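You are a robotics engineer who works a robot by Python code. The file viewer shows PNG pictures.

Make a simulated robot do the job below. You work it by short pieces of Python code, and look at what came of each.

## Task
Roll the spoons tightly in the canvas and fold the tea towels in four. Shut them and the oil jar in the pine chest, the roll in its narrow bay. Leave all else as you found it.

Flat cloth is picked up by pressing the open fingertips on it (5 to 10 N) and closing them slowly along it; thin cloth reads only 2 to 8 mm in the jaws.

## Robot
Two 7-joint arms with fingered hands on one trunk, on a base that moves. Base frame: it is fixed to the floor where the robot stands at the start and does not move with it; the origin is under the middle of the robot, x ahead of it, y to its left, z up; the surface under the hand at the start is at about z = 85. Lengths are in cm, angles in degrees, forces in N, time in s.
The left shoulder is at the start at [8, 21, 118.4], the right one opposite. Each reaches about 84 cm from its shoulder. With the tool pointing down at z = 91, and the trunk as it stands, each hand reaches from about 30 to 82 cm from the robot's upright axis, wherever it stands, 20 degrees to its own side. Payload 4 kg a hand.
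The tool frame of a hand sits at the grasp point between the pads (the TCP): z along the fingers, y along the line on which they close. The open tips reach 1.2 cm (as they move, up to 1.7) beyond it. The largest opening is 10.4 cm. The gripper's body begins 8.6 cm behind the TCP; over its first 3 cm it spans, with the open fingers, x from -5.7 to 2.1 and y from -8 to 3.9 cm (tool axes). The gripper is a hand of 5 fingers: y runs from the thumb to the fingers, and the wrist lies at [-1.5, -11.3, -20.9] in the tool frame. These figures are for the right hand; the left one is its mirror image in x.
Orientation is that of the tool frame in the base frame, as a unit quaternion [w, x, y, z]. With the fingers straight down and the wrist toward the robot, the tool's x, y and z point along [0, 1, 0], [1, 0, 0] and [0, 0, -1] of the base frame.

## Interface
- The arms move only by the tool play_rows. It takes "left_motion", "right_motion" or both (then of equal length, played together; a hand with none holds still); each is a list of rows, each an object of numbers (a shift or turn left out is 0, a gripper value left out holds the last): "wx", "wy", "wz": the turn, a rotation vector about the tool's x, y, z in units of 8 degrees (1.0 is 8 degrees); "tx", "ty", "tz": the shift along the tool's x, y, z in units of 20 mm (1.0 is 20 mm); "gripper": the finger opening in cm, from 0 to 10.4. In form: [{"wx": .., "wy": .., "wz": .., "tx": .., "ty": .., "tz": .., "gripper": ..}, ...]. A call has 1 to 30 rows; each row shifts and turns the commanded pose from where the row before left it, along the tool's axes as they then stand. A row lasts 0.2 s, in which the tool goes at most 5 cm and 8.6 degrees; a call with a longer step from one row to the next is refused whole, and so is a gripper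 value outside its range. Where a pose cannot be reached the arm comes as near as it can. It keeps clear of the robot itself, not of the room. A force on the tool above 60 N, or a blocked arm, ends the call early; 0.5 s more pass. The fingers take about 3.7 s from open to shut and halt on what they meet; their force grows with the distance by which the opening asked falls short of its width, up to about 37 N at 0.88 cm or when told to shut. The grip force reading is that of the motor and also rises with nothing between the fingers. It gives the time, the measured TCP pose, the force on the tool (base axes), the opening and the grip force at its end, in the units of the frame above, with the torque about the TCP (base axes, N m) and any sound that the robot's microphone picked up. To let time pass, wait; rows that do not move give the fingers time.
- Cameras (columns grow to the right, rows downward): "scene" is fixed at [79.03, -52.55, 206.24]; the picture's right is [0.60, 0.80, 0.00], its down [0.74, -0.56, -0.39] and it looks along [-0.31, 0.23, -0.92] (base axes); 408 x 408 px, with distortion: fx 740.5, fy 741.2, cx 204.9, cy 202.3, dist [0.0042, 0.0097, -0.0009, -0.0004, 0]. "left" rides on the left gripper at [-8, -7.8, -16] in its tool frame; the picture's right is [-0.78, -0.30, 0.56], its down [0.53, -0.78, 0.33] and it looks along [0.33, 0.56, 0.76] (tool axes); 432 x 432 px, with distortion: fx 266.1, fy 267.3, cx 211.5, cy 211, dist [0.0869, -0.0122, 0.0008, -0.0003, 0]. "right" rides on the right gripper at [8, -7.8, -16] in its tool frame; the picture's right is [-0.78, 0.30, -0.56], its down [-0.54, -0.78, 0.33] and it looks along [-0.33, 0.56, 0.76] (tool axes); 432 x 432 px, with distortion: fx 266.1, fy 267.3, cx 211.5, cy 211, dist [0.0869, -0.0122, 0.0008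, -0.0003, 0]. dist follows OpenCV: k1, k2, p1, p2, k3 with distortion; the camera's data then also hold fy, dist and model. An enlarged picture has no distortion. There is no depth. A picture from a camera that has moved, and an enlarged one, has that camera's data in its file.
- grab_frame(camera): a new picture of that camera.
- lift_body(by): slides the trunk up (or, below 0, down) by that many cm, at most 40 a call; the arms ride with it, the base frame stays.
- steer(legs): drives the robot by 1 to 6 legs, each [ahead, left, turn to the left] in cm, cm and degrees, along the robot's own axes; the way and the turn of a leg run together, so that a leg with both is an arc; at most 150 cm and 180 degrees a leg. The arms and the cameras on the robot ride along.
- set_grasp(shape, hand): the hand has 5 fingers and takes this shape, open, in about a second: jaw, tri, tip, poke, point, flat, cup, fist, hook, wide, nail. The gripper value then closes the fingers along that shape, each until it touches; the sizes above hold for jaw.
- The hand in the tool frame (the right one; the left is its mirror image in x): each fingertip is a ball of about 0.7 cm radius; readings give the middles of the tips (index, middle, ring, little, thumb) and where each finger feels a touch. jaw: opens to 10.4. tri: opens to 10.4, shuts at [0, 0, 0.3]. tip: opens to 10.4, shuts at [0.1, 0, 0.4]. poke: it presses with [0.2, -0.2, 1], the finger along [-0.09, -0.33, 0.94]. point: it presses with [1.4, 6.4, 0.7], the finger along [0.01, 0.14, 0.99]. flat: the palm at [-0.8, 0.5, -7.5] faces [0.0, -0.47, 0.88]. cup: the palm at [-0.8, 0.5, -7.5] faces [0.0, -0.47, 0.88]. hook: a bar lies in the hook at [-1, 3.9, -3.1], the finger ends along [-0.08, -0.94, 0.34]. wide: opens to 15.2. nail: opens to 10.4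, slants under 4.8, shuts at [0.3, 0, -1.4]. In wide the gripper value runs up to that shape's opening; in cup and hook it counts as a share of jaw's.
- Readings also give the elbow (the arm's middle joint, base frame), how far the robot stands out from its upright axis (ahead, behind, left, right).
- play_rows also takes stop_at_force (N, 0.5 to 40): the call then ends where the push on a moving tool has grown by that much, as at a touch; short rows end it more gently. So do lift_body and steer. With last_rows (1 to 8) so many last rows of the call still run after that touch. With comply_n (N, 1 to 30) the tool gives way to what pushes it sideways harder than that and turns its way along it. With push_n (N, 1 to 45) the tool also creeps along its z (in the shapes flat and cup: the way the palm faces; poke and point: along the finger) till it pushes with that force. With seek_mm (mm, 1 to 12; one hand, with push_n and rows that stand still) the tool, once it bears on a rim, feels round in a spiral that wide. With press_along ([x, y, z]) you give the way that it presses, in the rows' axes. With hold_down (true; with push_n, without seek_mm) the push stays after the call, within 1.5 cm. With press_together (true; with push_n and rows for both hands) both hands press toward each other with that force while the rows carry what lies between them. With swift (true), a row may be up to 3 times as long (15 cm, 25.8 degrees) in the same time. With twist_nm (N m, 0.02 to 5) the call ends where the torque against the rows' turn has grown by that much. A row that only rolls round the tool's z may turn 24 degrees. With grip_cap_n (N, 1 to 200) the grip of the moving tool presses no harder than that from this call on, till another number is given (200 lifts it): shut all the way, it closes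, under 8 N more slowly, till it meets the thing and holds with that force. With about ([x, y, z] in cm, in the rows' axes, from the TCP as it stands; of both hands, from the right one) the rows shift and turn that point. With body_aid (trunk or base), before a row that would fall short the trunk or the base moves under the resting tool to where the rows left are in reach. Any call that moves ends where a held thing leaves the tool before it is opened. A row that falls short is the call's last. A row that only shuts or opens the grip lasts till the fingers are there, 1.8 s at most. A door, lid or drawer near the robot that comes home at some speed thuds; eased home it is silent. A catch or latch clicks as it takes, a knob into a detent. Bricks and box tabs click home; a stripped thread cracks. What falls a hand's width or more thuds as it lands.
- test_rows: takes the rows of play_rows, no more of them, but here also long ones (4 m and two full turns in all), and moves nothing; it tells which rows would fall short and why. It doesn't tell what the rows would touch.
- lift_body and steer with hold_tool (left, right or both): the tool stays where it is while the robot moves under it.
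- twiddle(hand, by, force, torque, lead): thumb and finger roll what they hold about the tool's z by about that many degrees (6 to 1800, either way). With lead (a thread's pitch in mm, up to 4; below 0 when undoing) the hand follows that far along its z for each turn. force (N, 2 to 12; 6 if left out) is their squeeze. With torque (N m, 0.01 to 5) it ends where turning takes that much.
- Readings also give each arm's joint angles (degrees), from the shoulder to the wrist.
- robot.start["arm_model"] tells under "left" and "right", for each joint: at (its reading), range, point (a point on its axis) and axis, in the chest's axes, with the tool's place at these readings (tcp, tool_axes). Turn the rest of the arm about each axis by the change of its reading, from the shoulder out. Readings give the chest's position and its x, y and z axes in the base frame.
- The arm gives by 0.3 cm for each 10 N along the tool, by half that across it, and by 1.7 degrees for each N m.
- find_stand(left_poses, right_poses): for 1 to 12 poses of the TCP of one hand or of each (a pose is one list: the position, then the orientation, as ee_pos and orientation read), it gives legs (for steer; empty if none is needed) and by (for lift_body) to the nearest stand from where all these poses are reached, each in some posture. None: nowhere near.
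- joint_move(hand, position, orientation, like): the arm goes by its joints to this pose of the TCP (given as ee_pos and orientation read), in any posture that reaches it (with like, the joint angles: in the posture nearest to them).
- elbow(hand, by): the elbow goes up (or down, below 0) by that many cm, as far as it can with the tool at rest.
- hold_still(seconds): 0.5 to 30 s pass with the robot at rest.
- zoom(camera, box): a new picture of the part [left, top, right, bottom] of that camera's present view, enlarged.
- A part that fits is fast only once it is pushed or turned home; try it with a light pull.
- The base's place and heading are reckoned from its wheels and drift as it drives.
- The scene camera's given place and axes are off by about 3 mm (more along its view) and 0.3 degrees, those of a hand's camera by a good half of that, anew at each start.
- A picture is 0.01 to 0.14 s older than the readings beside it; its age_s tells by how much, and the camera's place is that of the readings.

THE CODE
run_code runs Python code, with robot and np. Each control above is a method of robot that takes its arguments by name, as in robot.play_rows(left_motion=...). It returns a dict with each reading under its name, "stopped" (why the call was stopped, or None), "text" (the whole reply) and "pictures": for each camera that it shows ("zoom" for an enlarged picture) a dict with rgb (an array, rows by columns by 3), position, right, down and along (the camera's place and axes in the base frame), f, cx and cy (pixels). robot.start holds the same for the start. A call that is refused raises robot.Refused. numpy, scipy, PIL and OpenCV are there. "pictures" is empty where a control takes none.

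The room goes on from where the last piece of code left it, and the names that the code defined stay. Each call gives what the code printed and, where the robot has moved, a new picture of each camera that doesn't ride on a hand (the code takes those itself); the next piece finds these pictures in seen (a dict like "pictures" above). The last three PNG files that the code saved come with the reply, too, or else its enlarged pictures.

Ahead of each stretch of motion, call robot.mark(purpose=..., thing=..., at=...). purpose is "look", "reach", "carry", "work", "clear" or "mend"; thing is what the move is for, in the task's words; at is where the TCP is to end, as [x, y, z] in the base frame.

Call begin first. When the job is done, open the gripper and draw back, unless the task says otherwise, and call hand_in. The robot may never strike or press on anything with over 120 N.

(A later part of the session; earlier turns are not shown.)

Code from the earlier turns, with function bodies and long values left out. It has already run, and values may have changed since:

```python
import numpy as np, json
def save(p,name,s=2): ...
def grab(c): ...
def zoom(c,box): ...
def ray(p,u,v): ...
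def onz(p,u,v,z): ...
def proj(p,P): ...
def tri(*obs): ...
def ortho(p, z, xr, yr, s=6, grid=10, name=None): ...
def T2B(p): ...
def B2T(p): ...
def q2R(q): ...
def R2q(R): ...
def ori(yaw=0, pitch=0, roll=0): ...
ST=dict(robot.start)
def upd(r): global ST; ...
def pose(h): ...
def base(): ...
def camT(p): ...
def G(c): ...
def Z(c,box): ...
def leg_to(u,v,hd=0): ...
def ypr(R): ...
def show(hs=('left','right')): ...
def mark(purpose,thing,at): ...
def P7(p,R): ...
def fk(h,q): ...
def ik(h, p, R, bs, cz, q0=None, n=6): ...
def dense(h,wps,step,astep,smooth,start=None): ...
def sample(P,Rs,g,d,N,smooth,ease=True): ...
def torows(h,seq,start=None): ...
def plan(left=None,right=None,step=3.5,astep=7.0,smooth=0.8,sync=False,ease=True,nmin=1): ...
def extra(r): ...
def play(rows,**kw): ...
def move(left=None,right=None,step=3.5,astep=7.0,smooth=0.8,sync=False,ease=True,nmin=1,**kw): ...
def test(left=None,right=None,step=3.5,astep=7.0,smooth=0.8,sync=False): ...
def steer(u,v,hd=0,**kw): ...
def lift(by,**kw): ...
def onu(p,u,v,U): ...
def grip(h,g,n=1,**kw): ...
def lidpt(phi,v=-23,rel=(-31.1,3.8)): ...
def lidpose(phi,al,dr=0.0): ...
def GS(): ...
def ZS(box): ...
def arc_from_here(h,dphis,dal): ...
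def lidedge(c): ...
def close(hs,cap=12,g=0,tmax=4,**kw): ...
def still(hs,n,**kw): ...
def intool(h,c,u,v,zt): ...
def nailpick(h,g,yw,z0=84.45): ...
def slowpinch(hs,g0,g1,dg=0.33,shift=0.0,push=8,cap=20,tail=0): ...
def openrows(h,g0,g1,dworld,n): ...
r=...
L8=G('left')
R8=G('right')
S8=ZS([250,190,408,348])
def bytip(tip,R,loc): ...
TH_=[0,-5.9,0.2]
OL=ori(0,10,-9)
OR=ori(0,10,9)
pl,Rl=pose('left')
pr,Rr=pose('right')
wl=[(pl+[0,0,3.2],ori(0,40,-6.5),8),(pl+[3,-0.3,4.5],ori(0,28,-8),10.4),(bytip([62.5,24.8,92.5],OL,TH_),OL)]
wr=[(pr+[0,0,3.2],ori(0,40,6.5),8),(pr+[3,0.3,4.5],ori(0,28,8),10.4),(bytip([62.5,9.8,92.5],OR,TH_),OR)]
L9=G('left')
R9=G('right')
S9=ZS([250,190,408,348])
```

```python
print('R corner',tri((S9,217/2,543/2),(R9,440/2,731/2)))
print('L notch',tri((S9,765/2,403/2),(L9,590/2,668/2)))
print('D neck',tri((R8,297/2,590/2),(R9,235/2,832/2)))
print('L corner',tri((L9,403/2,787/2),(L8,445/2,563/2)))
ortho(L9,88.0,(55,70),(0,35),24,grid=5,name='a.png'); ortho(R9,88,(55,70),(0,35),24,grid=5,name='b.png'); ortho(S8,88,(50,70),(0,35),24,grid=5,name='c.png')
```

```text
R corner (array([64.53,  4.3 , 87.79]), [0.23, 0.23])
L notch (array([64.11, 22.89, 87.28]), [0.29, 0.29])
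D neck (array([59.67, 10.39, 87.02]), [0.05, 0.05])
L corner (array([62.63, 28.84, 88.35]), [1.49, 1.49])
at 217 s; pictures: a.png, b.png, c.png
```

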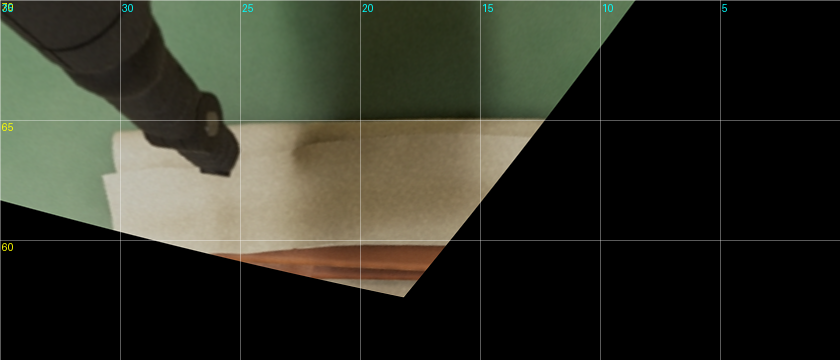

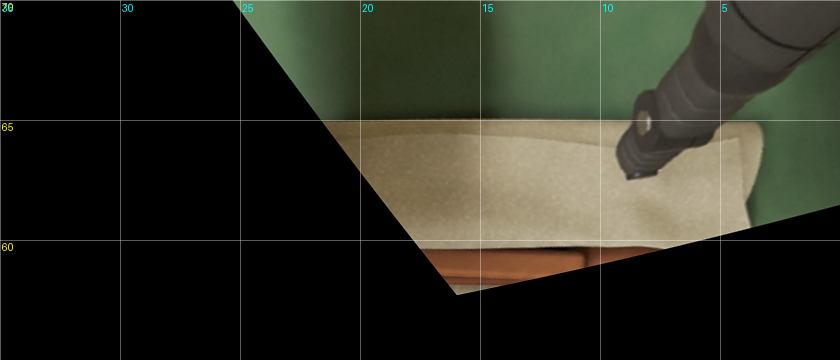

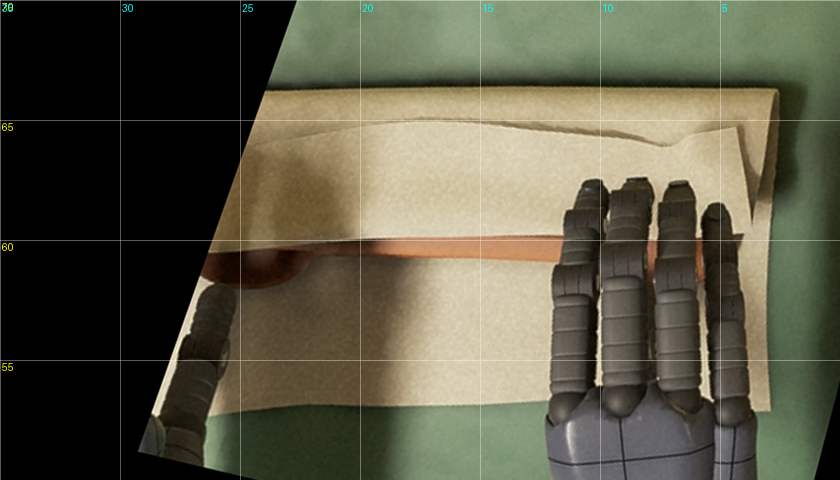

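```python
mark('work','canvas',bytip([59,24.8,88.5],OL,TH_))
move(left=[(bytip([62.6,24.8,88.9],OL,TH_),OL)],right=[(bytip([63.3,9.8,89.1],OR,TH_),OR)],step=1.2)
PA=[0,-float(np.sin(np.radians(10))),float(np.cos(np.radians(10)))]
def thumb(h):
    p,R=pose(h); return p+R@np.array(ST[h+'_fingertips'][4])
def tips(h):
    p,R=pose(h); return p+np.array(ST[h+'_fingertips'])@R.T
still(['left','right'],6,push_n=3,press_along=PA); show(); print(thumb('left'),thumb('right'))
def wrows(h,d,n):
    p,R=pose(h); t=R.T@np.array(d,float)/2/n
    return [dict(tx=float(t[0]),ty=float(t[1]),tz=float(t[2])) for k in range(n)]
r=upd(robot.play_rows(left_motion=wrows('left',[-3.2,0,0],11),right_motion=wrows('right',[-3.6,0,0],11),push_n=3,press_along=PA)); extra(r)
show(); print(thumb('left'),thumb('right'))
L9=G('left'); save(L9,'a.png'); R9=G('right'); save(R9,'b.png'); S9=ZS([250,190,408,348]); save(S9,'c.png')
```

```text
| left joints allow a turn about the tool's z of: [30.0, -110.0] / right joints allow a turn about the tool's z of: [110.0, -30.0]
  | left joints allow a turn about the tool's z of: [30.0, -110.0] / right joints allow a turn about the tool's z of: [110.0, -30.0]
left p [68.38 24.91 89.97] ypr [ 0.2 10.  -9.1] F [-1.3 -1.7  2. ] w 9.89 gf 0.1 elb [ 32.  51. 110.] J [29.9, 44.4, -81.4, 73.7, 10.5, -46.5, 60.0]
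right p [69.12  9.91 89.4 ] ypr [-0.1 10.1  9.1] F [-0.3 -0.3  0.7] w 10.19 gf 0.1 elb [ 34. -16. 112.] J [31.1, 48.5, -87.2, 71.9, 12.5, -43.7, 64.7]
base [ 7.07 17.99  0.08] chest z 131.44 t 220.3 stopped None
[62.51 24.84 88.79] [63.28  9.97 88.16]
  | left joints allow a turn about the tool's z of: [40.0, -140.0] / right joints allow a turn about the tool's z of: [140.0, -130.0]
left p [65.08 24.83 89.64] ypr [ 0.2 10.  -9.1] F [-0.1 -0.6  2.8] w 9.89 gf 0.1 elb [ 29.  51. 108.] J [35.4, 39.4, -84.1, 80.8, 5.7, -49.3, 60.1]
right p [65.48  9.98 88.73] ypr [-0.1 10.1  9.1] F [ 1.2 -1.4 -0.5] w 10.18 gf 0.1 elb [ 31. -17. 110.] J [37.1, 43.2, -90.0, 79.3, 6.7, -46.7, 65.4]
base [ 7.07 17.99  0.08] chest z 131.44 t 223.0 stopped None
[59.2  24.75 88.46] [59.61 10.06 87.5 ]
at 223 s; pictures: scene, a.png, b.png, c.png
```

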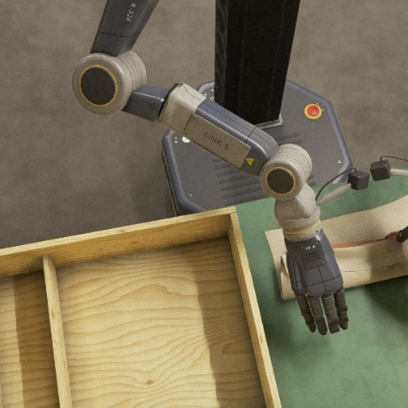

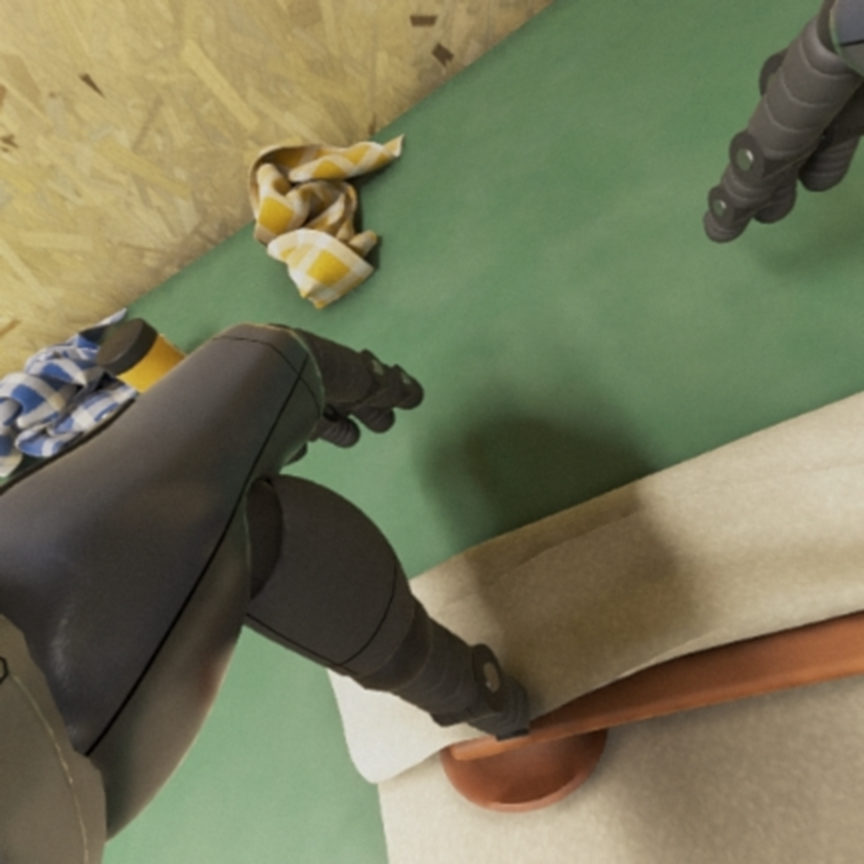

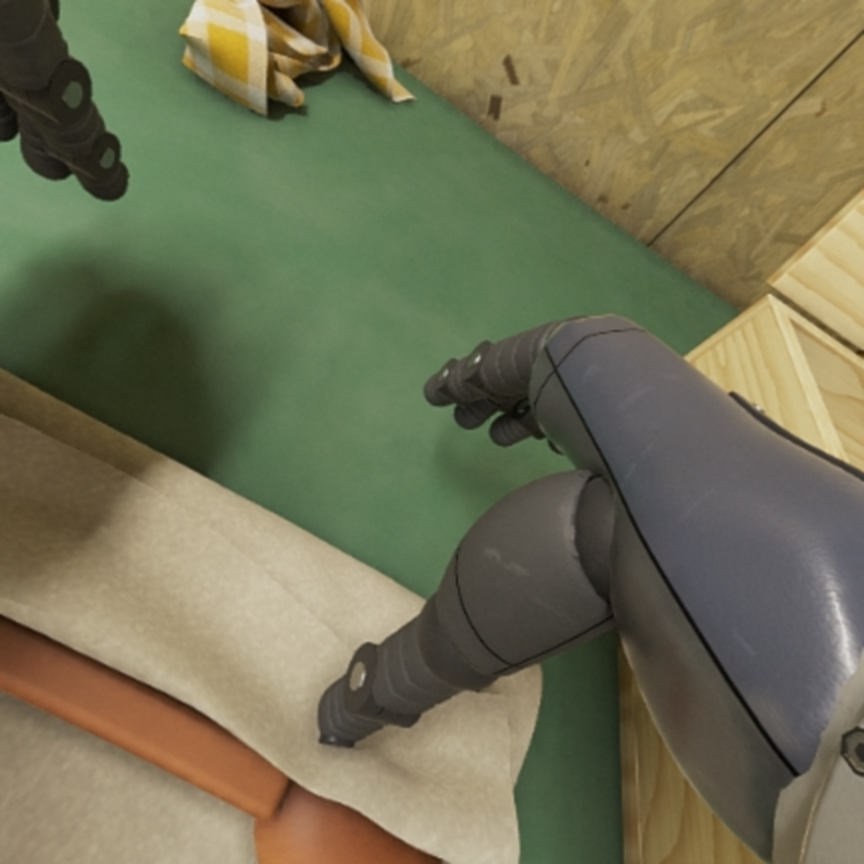

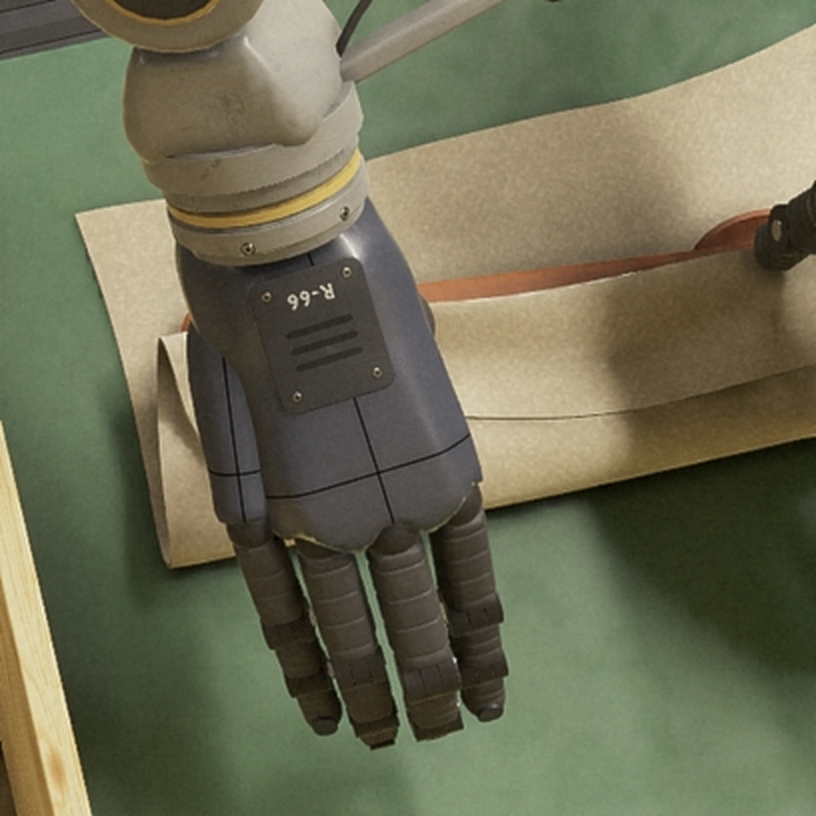

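```python
mark('mend','canvas',bytip([59,24.5,88],OL,TH_))
move(left=[(bytip([62.4,24.5,88.5],OL,TH_),OL)],step=1.5)
still('left',7,push_n=5,press_along=PA); show(['left']); print(thumb('left'))
```

```text
| left joints allow a turn about the tool's z of: [30.0, -110.0]
  | left joints allow a turn about the tool's z of: [30.0, -110.0]
left p [68.24 24.38 89.23] ypr [ 0.2  9.9 -9.1] F [-0.6 -0.4  2.6] w 10.4 gf 0.1 elb [ 32.  50. 109.] J [28.6, 42.9, -79.9, 72.5, 8.9, -46.0, 59.8]
base [ 7.07 17.99  0.08] chest z 131.44 t 225.9 stopped None
[62.29 24.26 87.99]
at 226 s; pictures: scene
```

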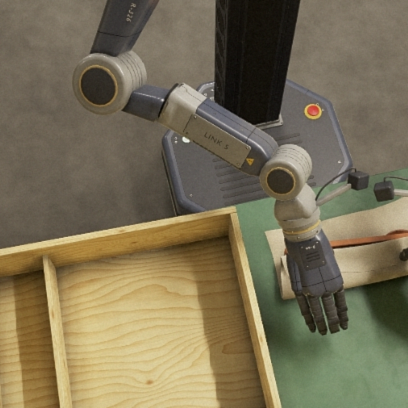

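```python
still('left',5,push_n=5,press_along=PA); show(['left']); print(thumb('left'))
L9=G('left'); save(L9,'a.png')
if pose('left') and ST['left_ft_force'][2]>3.6:
    r=upd(robot.play_rows(left_motion=wrows('left',[-3.0,0,0],10),push_n=4.5,press_along=PA)); extra(r)
    show(); print(thumb('left'),thumb('right'))
L9=G('left'); save(L9,'b.png'); S9=ZS([250,190,408,348]); save(S9,'c.png')
```

```text
| left joints allow a turn about the tool's z of: [30.0, -110.0]
left p [68.25 24.33 88.97] ypr [ 0.2  9.9 -9.1] F [-0.5 -0.   3.8] w 9.89 gf 0.1 elb [ 32.  50. 109.] J [28.4, 42.7, -79.9, 72.1, 8.6, -45.7, 60.0]
base [ 7.07 17.99  0.08] chest z 131.44 t 227.2 stopped None
[62.54 24.26 87.74]
  | left joints allow a turn about the tool's z of: [40.0, -130.0]
left p [65.2  24.26 88.65] ypr [ 0.2 10.  -9.1] F [-0.6  1.1  2.5] w 9.89 gf 0.0 elb [ 29.  50. 108.] J [33.5, 37.8, -82.3, 78.7, 4.0, -48.2, 59.9]
right p [65.49  9.99 88.67] ypr [-0.1 10.1  9.1] F [ 0.1 -1.7 -1.2] w 10.19 gf 0.0 elb [ 31. -17. 110.] J [37.0, 43.2, -90.0, 79.2, 6.6, -46.6, 65.4]
base [ 7.07 17.99  0.08] chest z 131.44 t 229.7 stopped None
[59.3  24.28 87.56] [59.63 10.07 87.44]
at 230 s; pictures: scene, a.png, b.png, c.png
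```

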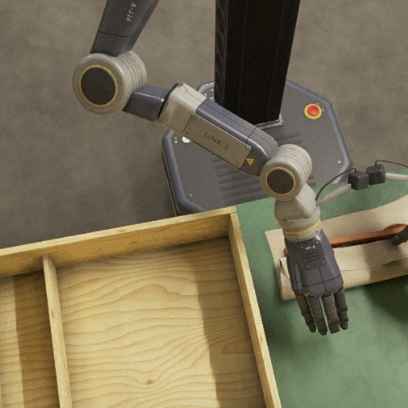

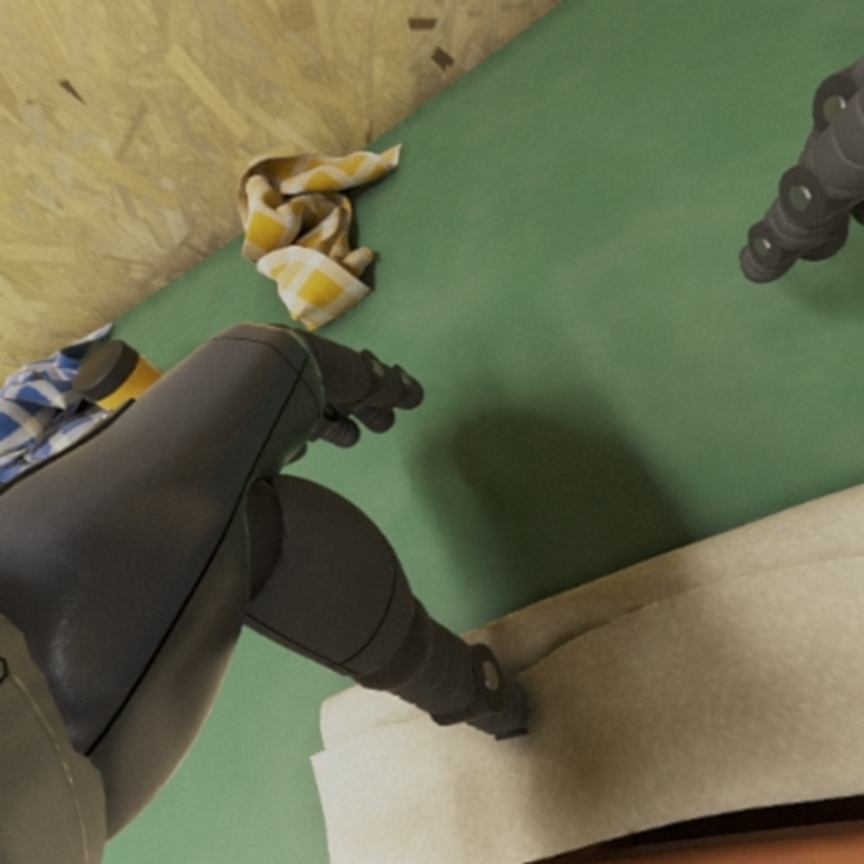

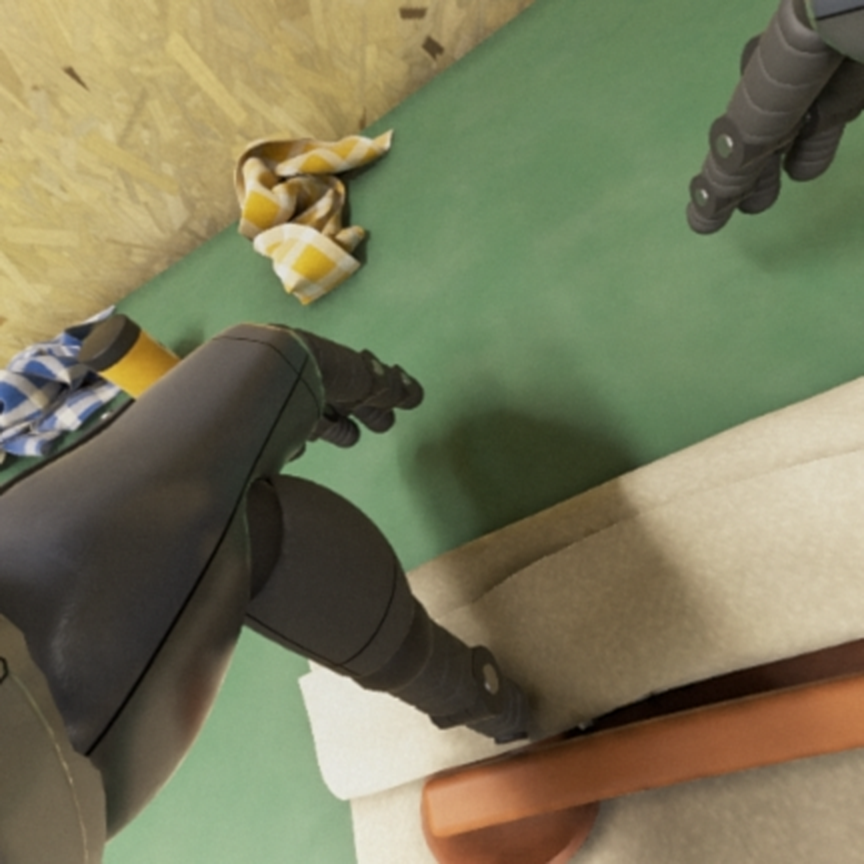

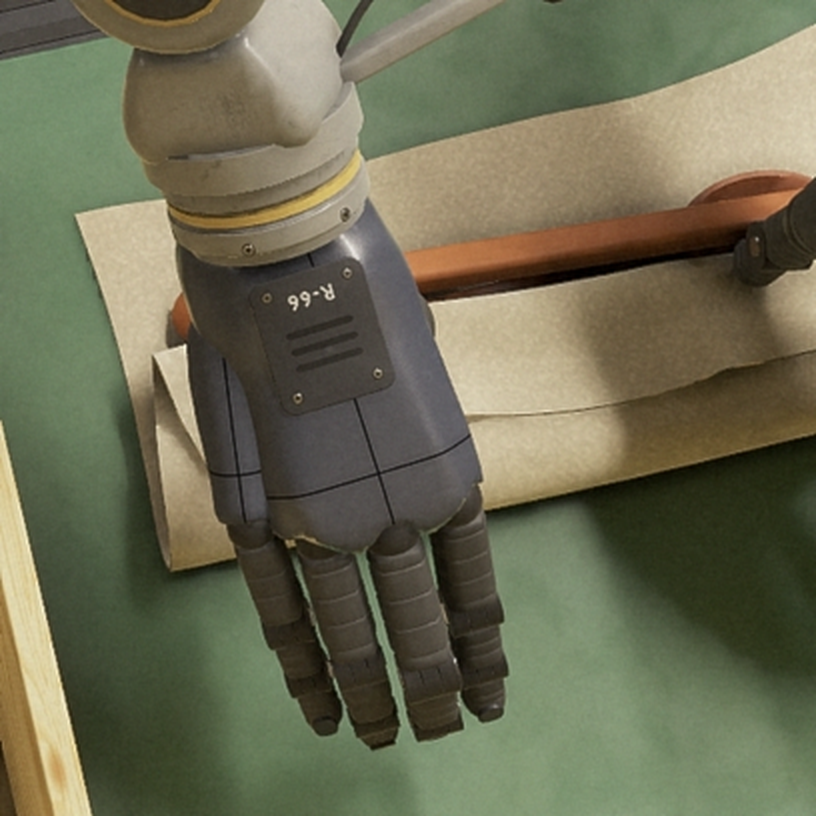

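```python
OL0=ori(0,2,-8); OR0=ori(0,2,8)
mark('mend','spoons',[60.4,25,86.7])
tl,tr=thumb('left'),thumb('right')
wl=[(bytip(tl+[0,0,2.2],OL,TH_),OL),(bytip([54.6,25,89.3],OL0,TH_),OL0),(bytip([54.6,25,86.15],OL0,TH_),OL0)]
wr=[(bytip(tr+[0,0,2.2],OR,TH_),OR),(bytip([54.6,9.0,89.3],OR0,TH_),OR0),(bytip([54.6,9.0,86.15],OR0,TH_),OR0)]
test(left=wl,right=wr,sync=True)
move(left=wl[:2],right=wr[:2],step=1.3,sync=True)
show(); print(tips('left'),tips('right'))
L9=G('left'); save(L9,'a.png'); R9=G('right'); save(R9,'b.png'); S9=ZS([250,190,408,348]); save(S9,'c.png')
```

```text
TEST every row is in reach
left fingertips at the last pose, as now bent (base frame): [[70.6, -4.3, 86.5], [71.3, -2.8, 86.1], [72.1, -1.2, 86.3], [72.3, 0.5, 87.9], [60.0, 1.1, 86.2]]
right fingertips at the last pose, as now bent (base frame): [[64.6, -17.8, 86.6], [64.0, -19.4, 86.3], [63.3, -21.0, 86.4], [62.4, -22.5, 88.1], [53.5, -13.6, 86.2]]
  | left joints allow a turn about the tool's z of: [160.0, -150.0] / right joints allow a turn about the tool's z of: [150.0, -40.0]
left p [60.43 25.02 89.62] ypr [-0.3  2.  -7.9] F [ 0.  -0.3  1.9] w 9.89 gf 0.1 elb [ 28.  52. 108.] J [38.6, 37.4, -84.6, 87.6, 11.7, -59.7, 54.4]
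right p [60.46  8.92 89.71] ypr [0.4 2.1 8. ] F [-0.1  1.4 -0.7] w 10.19 gf 0.0 elb [ 29. -19. 110.] J [43.1, 44.6, -93.6, 88.9, 16.1, -56.9, 60.4]
base [ 7.07 17.99  0.08] chest z 131.48 t 231.6 stopped None
[[66.26 24.32 89.65]
 [66.36 26.   89.25]
 [66.5  27.8  89.47]
 [65.99 29.43 91.09]
 [54.44 25.1  89.36]] [[66.3   9.58 89.68]
 [66.42  7.94 89.41]
 [66.34  6.16 89.51]
 [66.08  4.46 91.19]
 [54.48  8.95 89.3 ]]
at 232 s; pictures: scene, a.png, b.png, c.png
```

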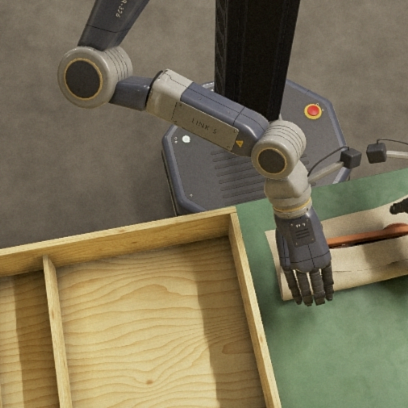

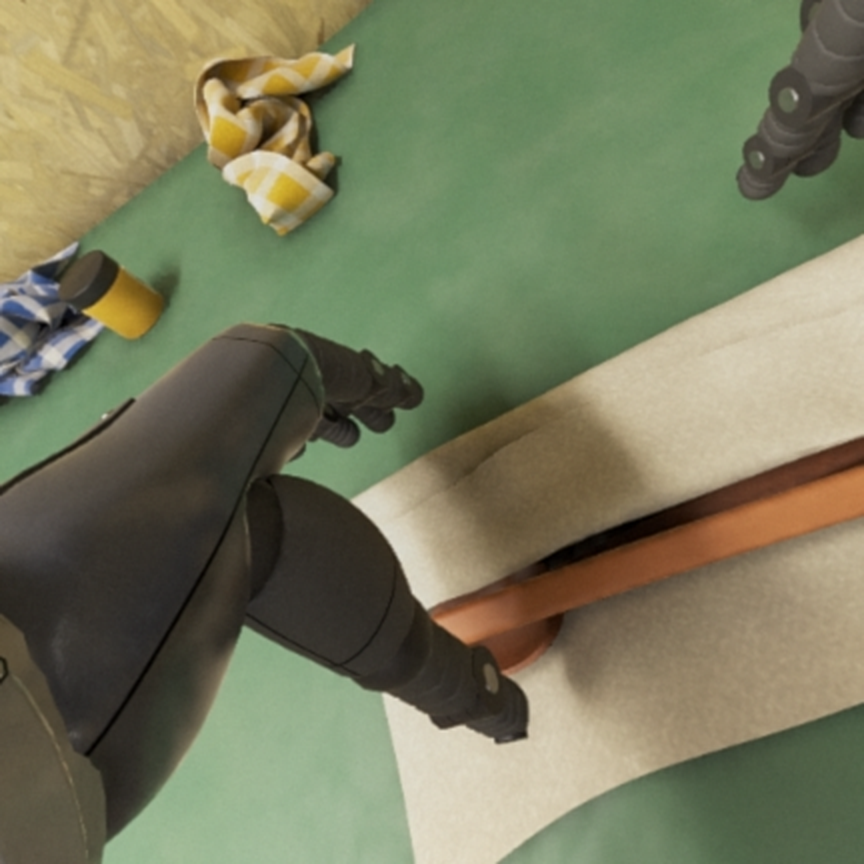

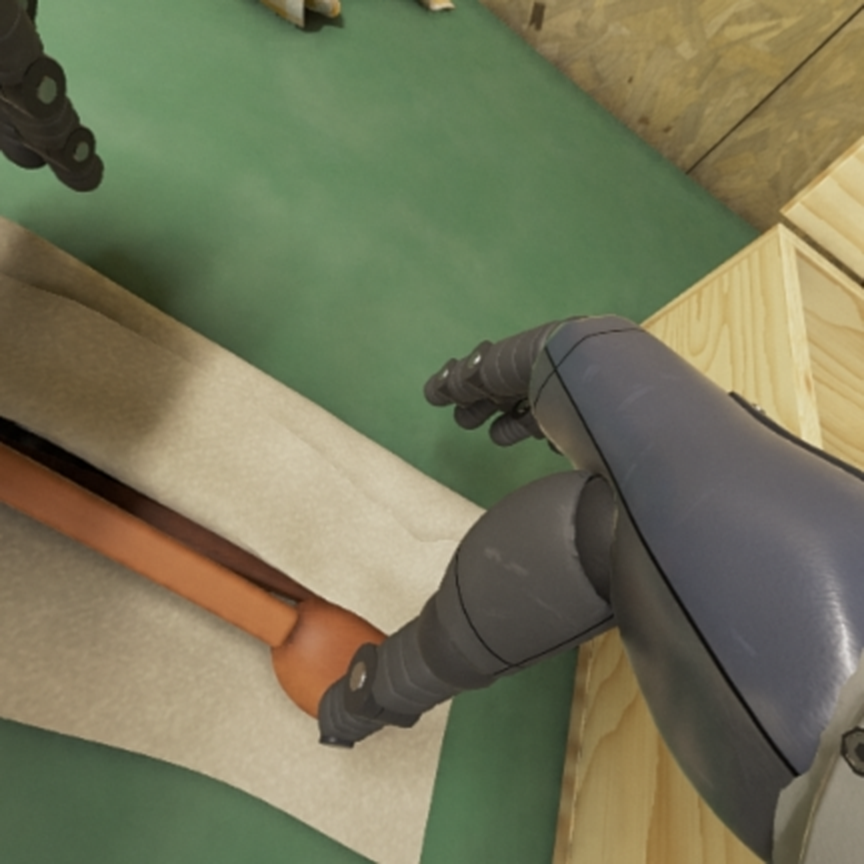

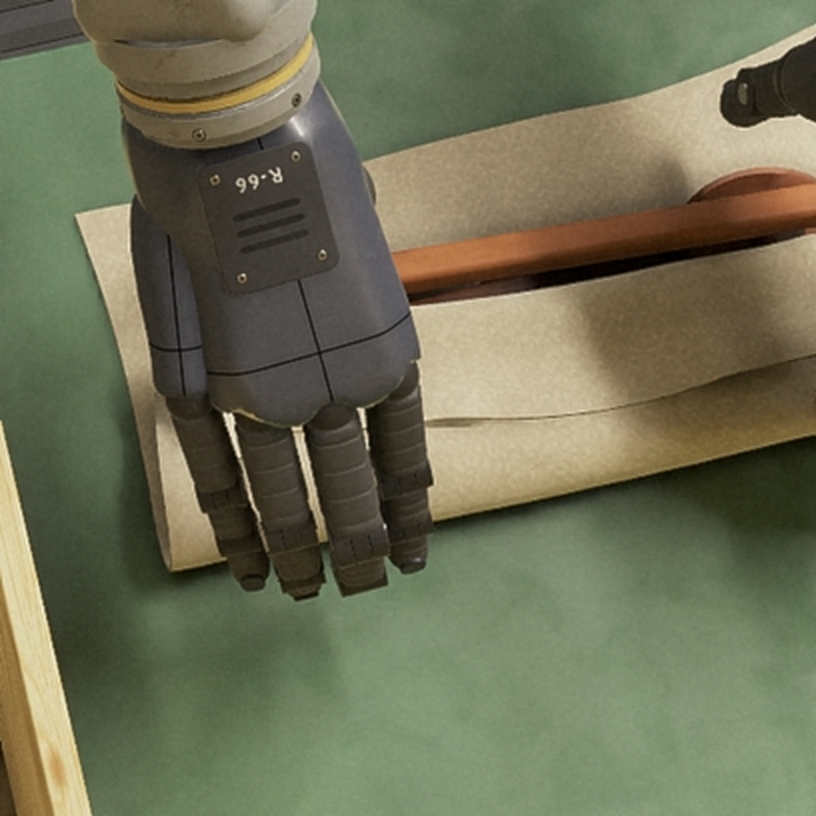

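```python
move(left=wl[2:],right=wr[2:],step=1.0)
def squeeze(hs,g0,g1,shift,n,cap=8,**kw):
    hs=[hs] if isinstance(hs,str) else hs
    rows={}
    for h in hs:
        p,R=pose(h); t=R.T@np.array(shift,float)/2/n
        rows[h+'_motion']=[dict(tx=float(t[0]),ty=float(t[1]),tz=float(t[2]),gripper=round(g0+(g1-g0)*(k+1)/n,2)) for k in range(n)]
    r=upd(robot.play_rows(**rows,grip_cap_n=cap,**kw)); extra(r); return r
squeeze(['left','right'],10.4,5.8,[1.9,0,0.05],13,cap=9)
show(); print(tips('left'),tips('right'))
L9=G('left'); save(L9,'a.png'); R9=G('right'); save(R9,'b.png'); S9=ZS([250,190,408,348]); save(S9,'c.png')
```

```text
| right_touch: [-, -, -, -, [-0.18, -5.33, 0.53]] / left joints allow a turn about the tool's z of: [40.0, -140.0] / right joints allow a turn about the tool's z of: [140.0, -40.0]
  | right_touch: [-, -, -, -, [-0.15, -3.14, 0.55]] / left joints allow a turn about the tool's z of: [40.0, -120.0] / right joints allow a turn about the tool's z of: [130.0, -30.0]
left p [62.47 25.04 86.63] ypr [-0.1  1.9 -8.1] F [-1.5 -0.6  1.9] w 5.71 gf 0.0 elb [ 29.  51. 108.] J [34.6, 38.2, -83.3, 78.9, 12.4, -53.4, 55.2]
right p [62.48  8.98 86.63] ypr [-0.1  1.9  7.9] F [-1.1 -0.6  0.2] w 6.06 gf 1.6 elb [ 30. -18. 110.] J [38.8, 43.6, -91.6, 80.1, 15.6, -51.4, 60.3]
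base [ 7.07 17.99  0.08] chest z 131.43 t 236.3 stopped None
[[66.04 24.35 86.41]
 [66.08 26.06 86.2 ]
 [66.11 27.78 86.39]
 [66.29 29.34 87.36]
 [58.72 25.03 86.25]] [[66.29  9.6  86.41]
 [66.04  7.93 86.19]
 [65.91  6.31 86.44]
 [66.05  4.53 87.37]
 [58.65  9.02 86.18]]
at 237 s; pictures: scene, a.png, b.png, c.png
```

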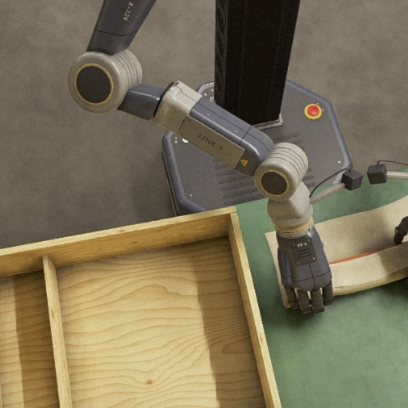

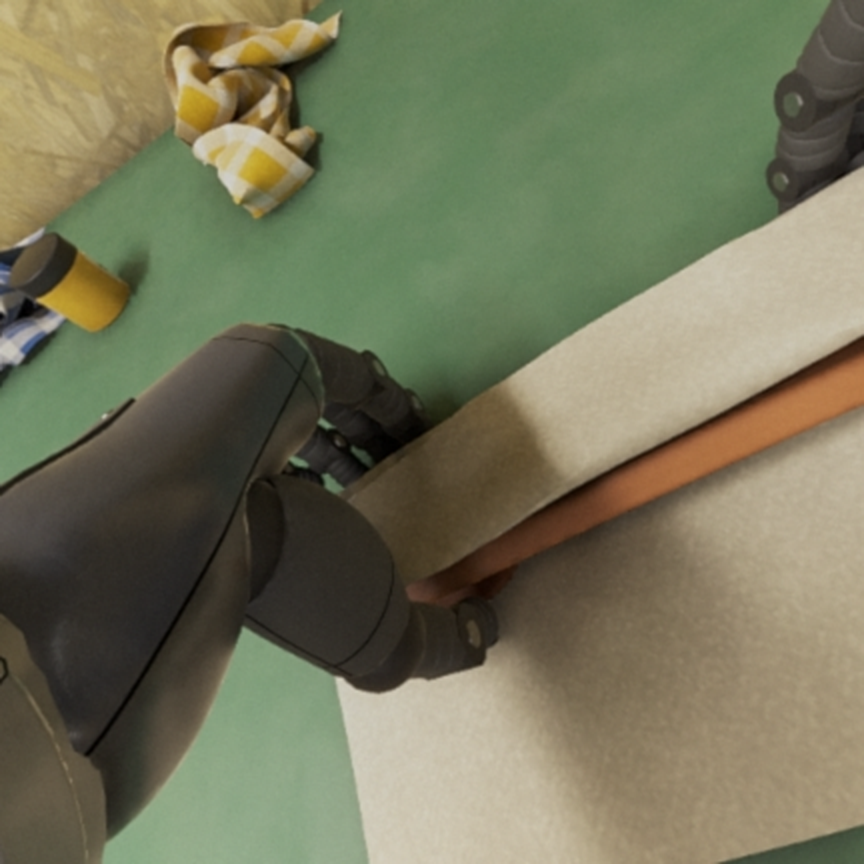

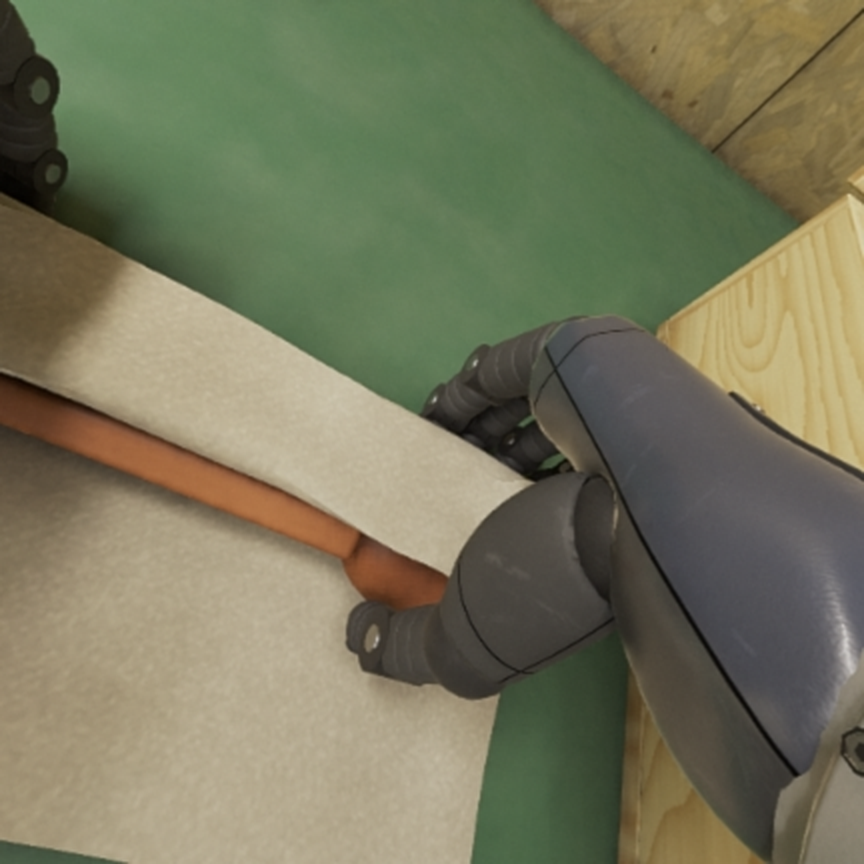

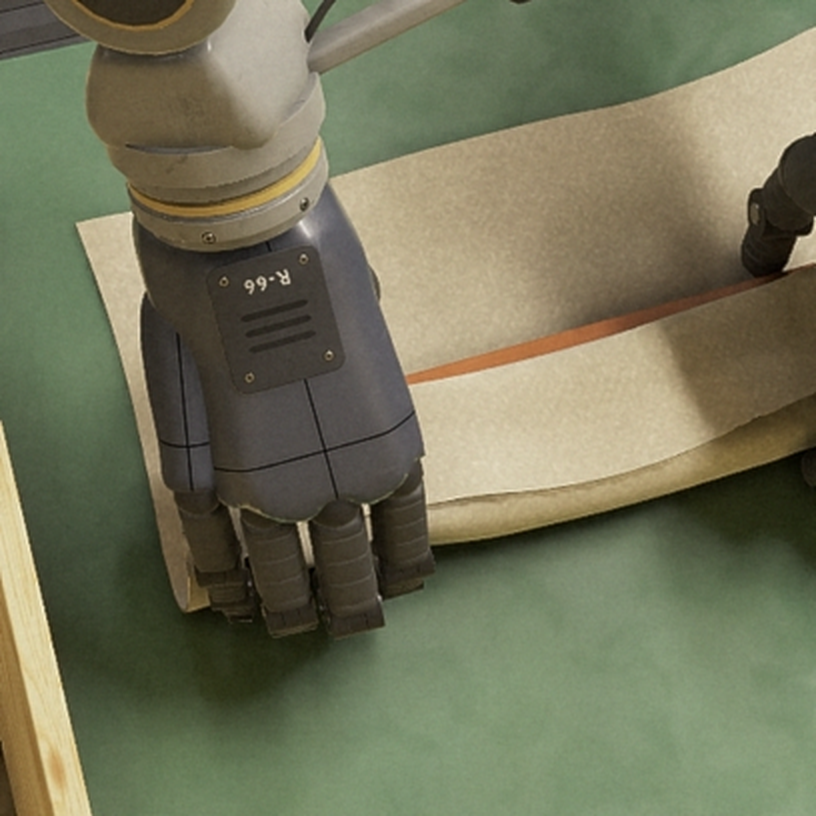

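```python
squeeze(['left','right'],5.8,4.0,[0.6,0,0.0],6,cap=10)
still(['left','right'],3)
show(); print(tips('left'),tips('right'))
L9=G('left'); save(L9,'a.png'); R9=G('right'); save(R9,'b.png'); S9=ZS([250,190,408,348]); save(S9,'c.png')
```

```text
| left_touch: [-, -, -, -, [0.11, -2.39, 0.42]] / left joints allow a turn about the tool's z of: [40.0, -120.0] / right joints allow a turn about the tool's z of: [120.0, -30.0]
  | left_touch: [-, -, -, -, [0.14, -2.41, 0.38]] / left joints allow a turn about the tool's z of: [40.0, -120.0] / right joints allow a turn about the tool's z of: [120.0, -30.0]
left p [63.07 25.02 86.7 ] ypr [-0.1  1.9 -8.1] F [-1.7  0.4  2.3] w 4.07 gf 0.1 elb [ 30.  51. 108.] J [33.4, 39.0, -82.4, 77.7, 13.2, -53.0, 54.9]
right p [63.1   8.99 86.66] ypr [-0.1  2.1  8. ] F [ 0.3 -1.8  0.5] w 4.03 gf 0.0 elb [ 31. -18. 110.] J [37.7, 44.2, -90.7, 78.8, 16.3, -50.9, 59.9]
base [ 7.07 17.99  0.08] chest z 131.43 t 240.1 stopped None
[[65.79 24.42 86.46]
 [65.79 26.06 86.28]
 [65.86 27.68 86.44]
 [66.08 29.37 87.4 ]
 [60.21 24.99 86.31]] [[65.91  9.61 86.48]
 [65.82  7.95 86.21]
 [65.9   6.32 86.35]
 [66.06  4.56 87.37]
 [60.28  9.02 86.32]]
at 240 s; pictures: scene, a.png, b.png, c.png
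```

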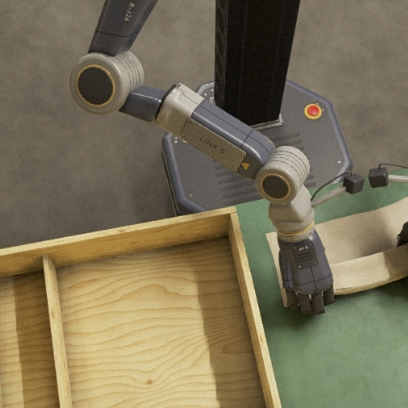

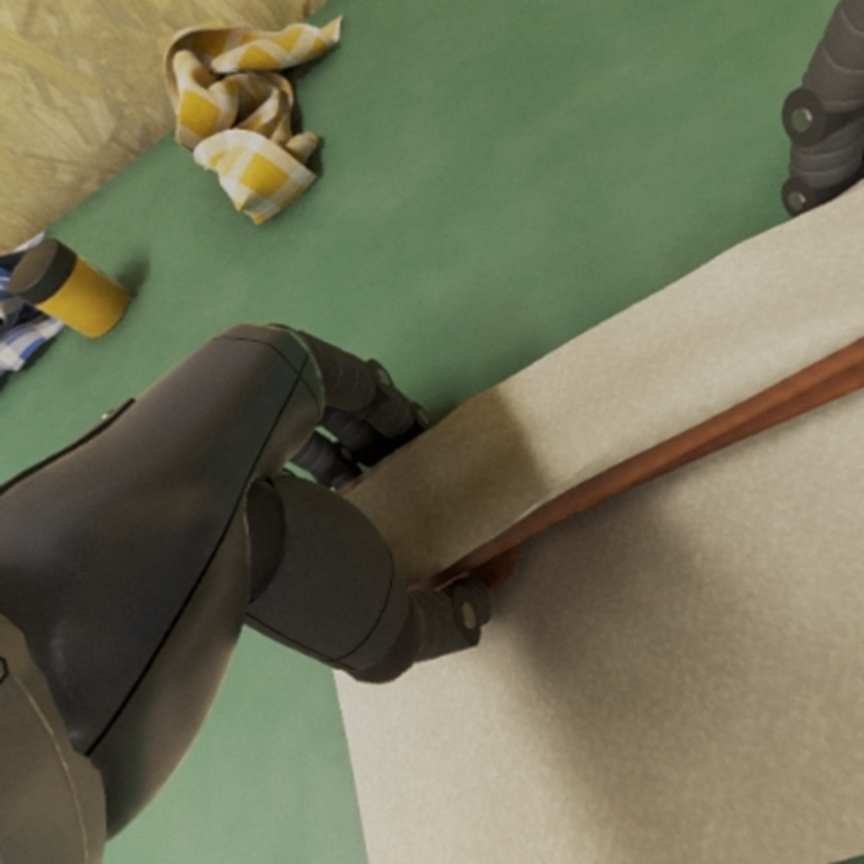

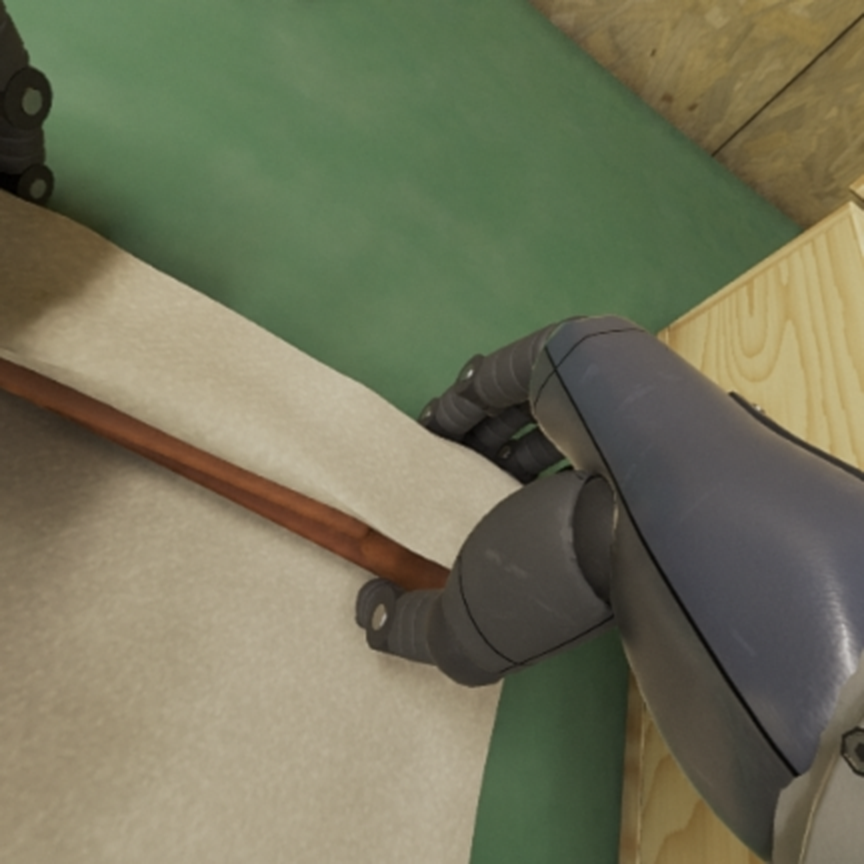

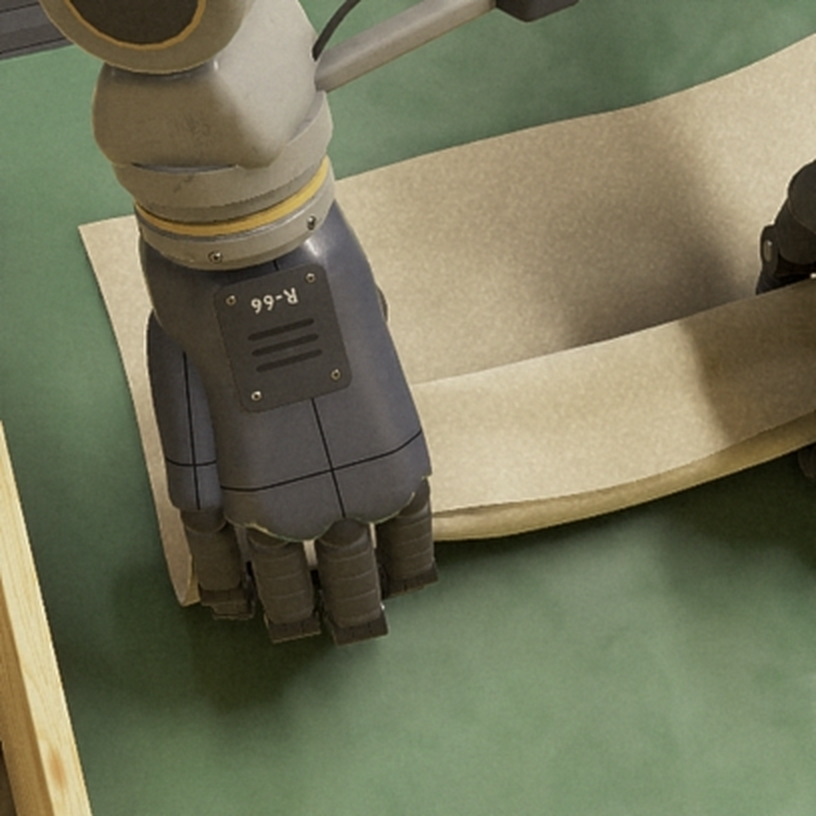

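```python
z1=ZS([320,250,408,320]); save(z1,'a.png')
z2=Z('left',[300,60,432,192]); save(z2,'b.png')
z3=Z('right',[130,160,270,300]); save(z3,'c.png')
```

```text
at 240 s; pictures: a.png, b.png, c.png
```

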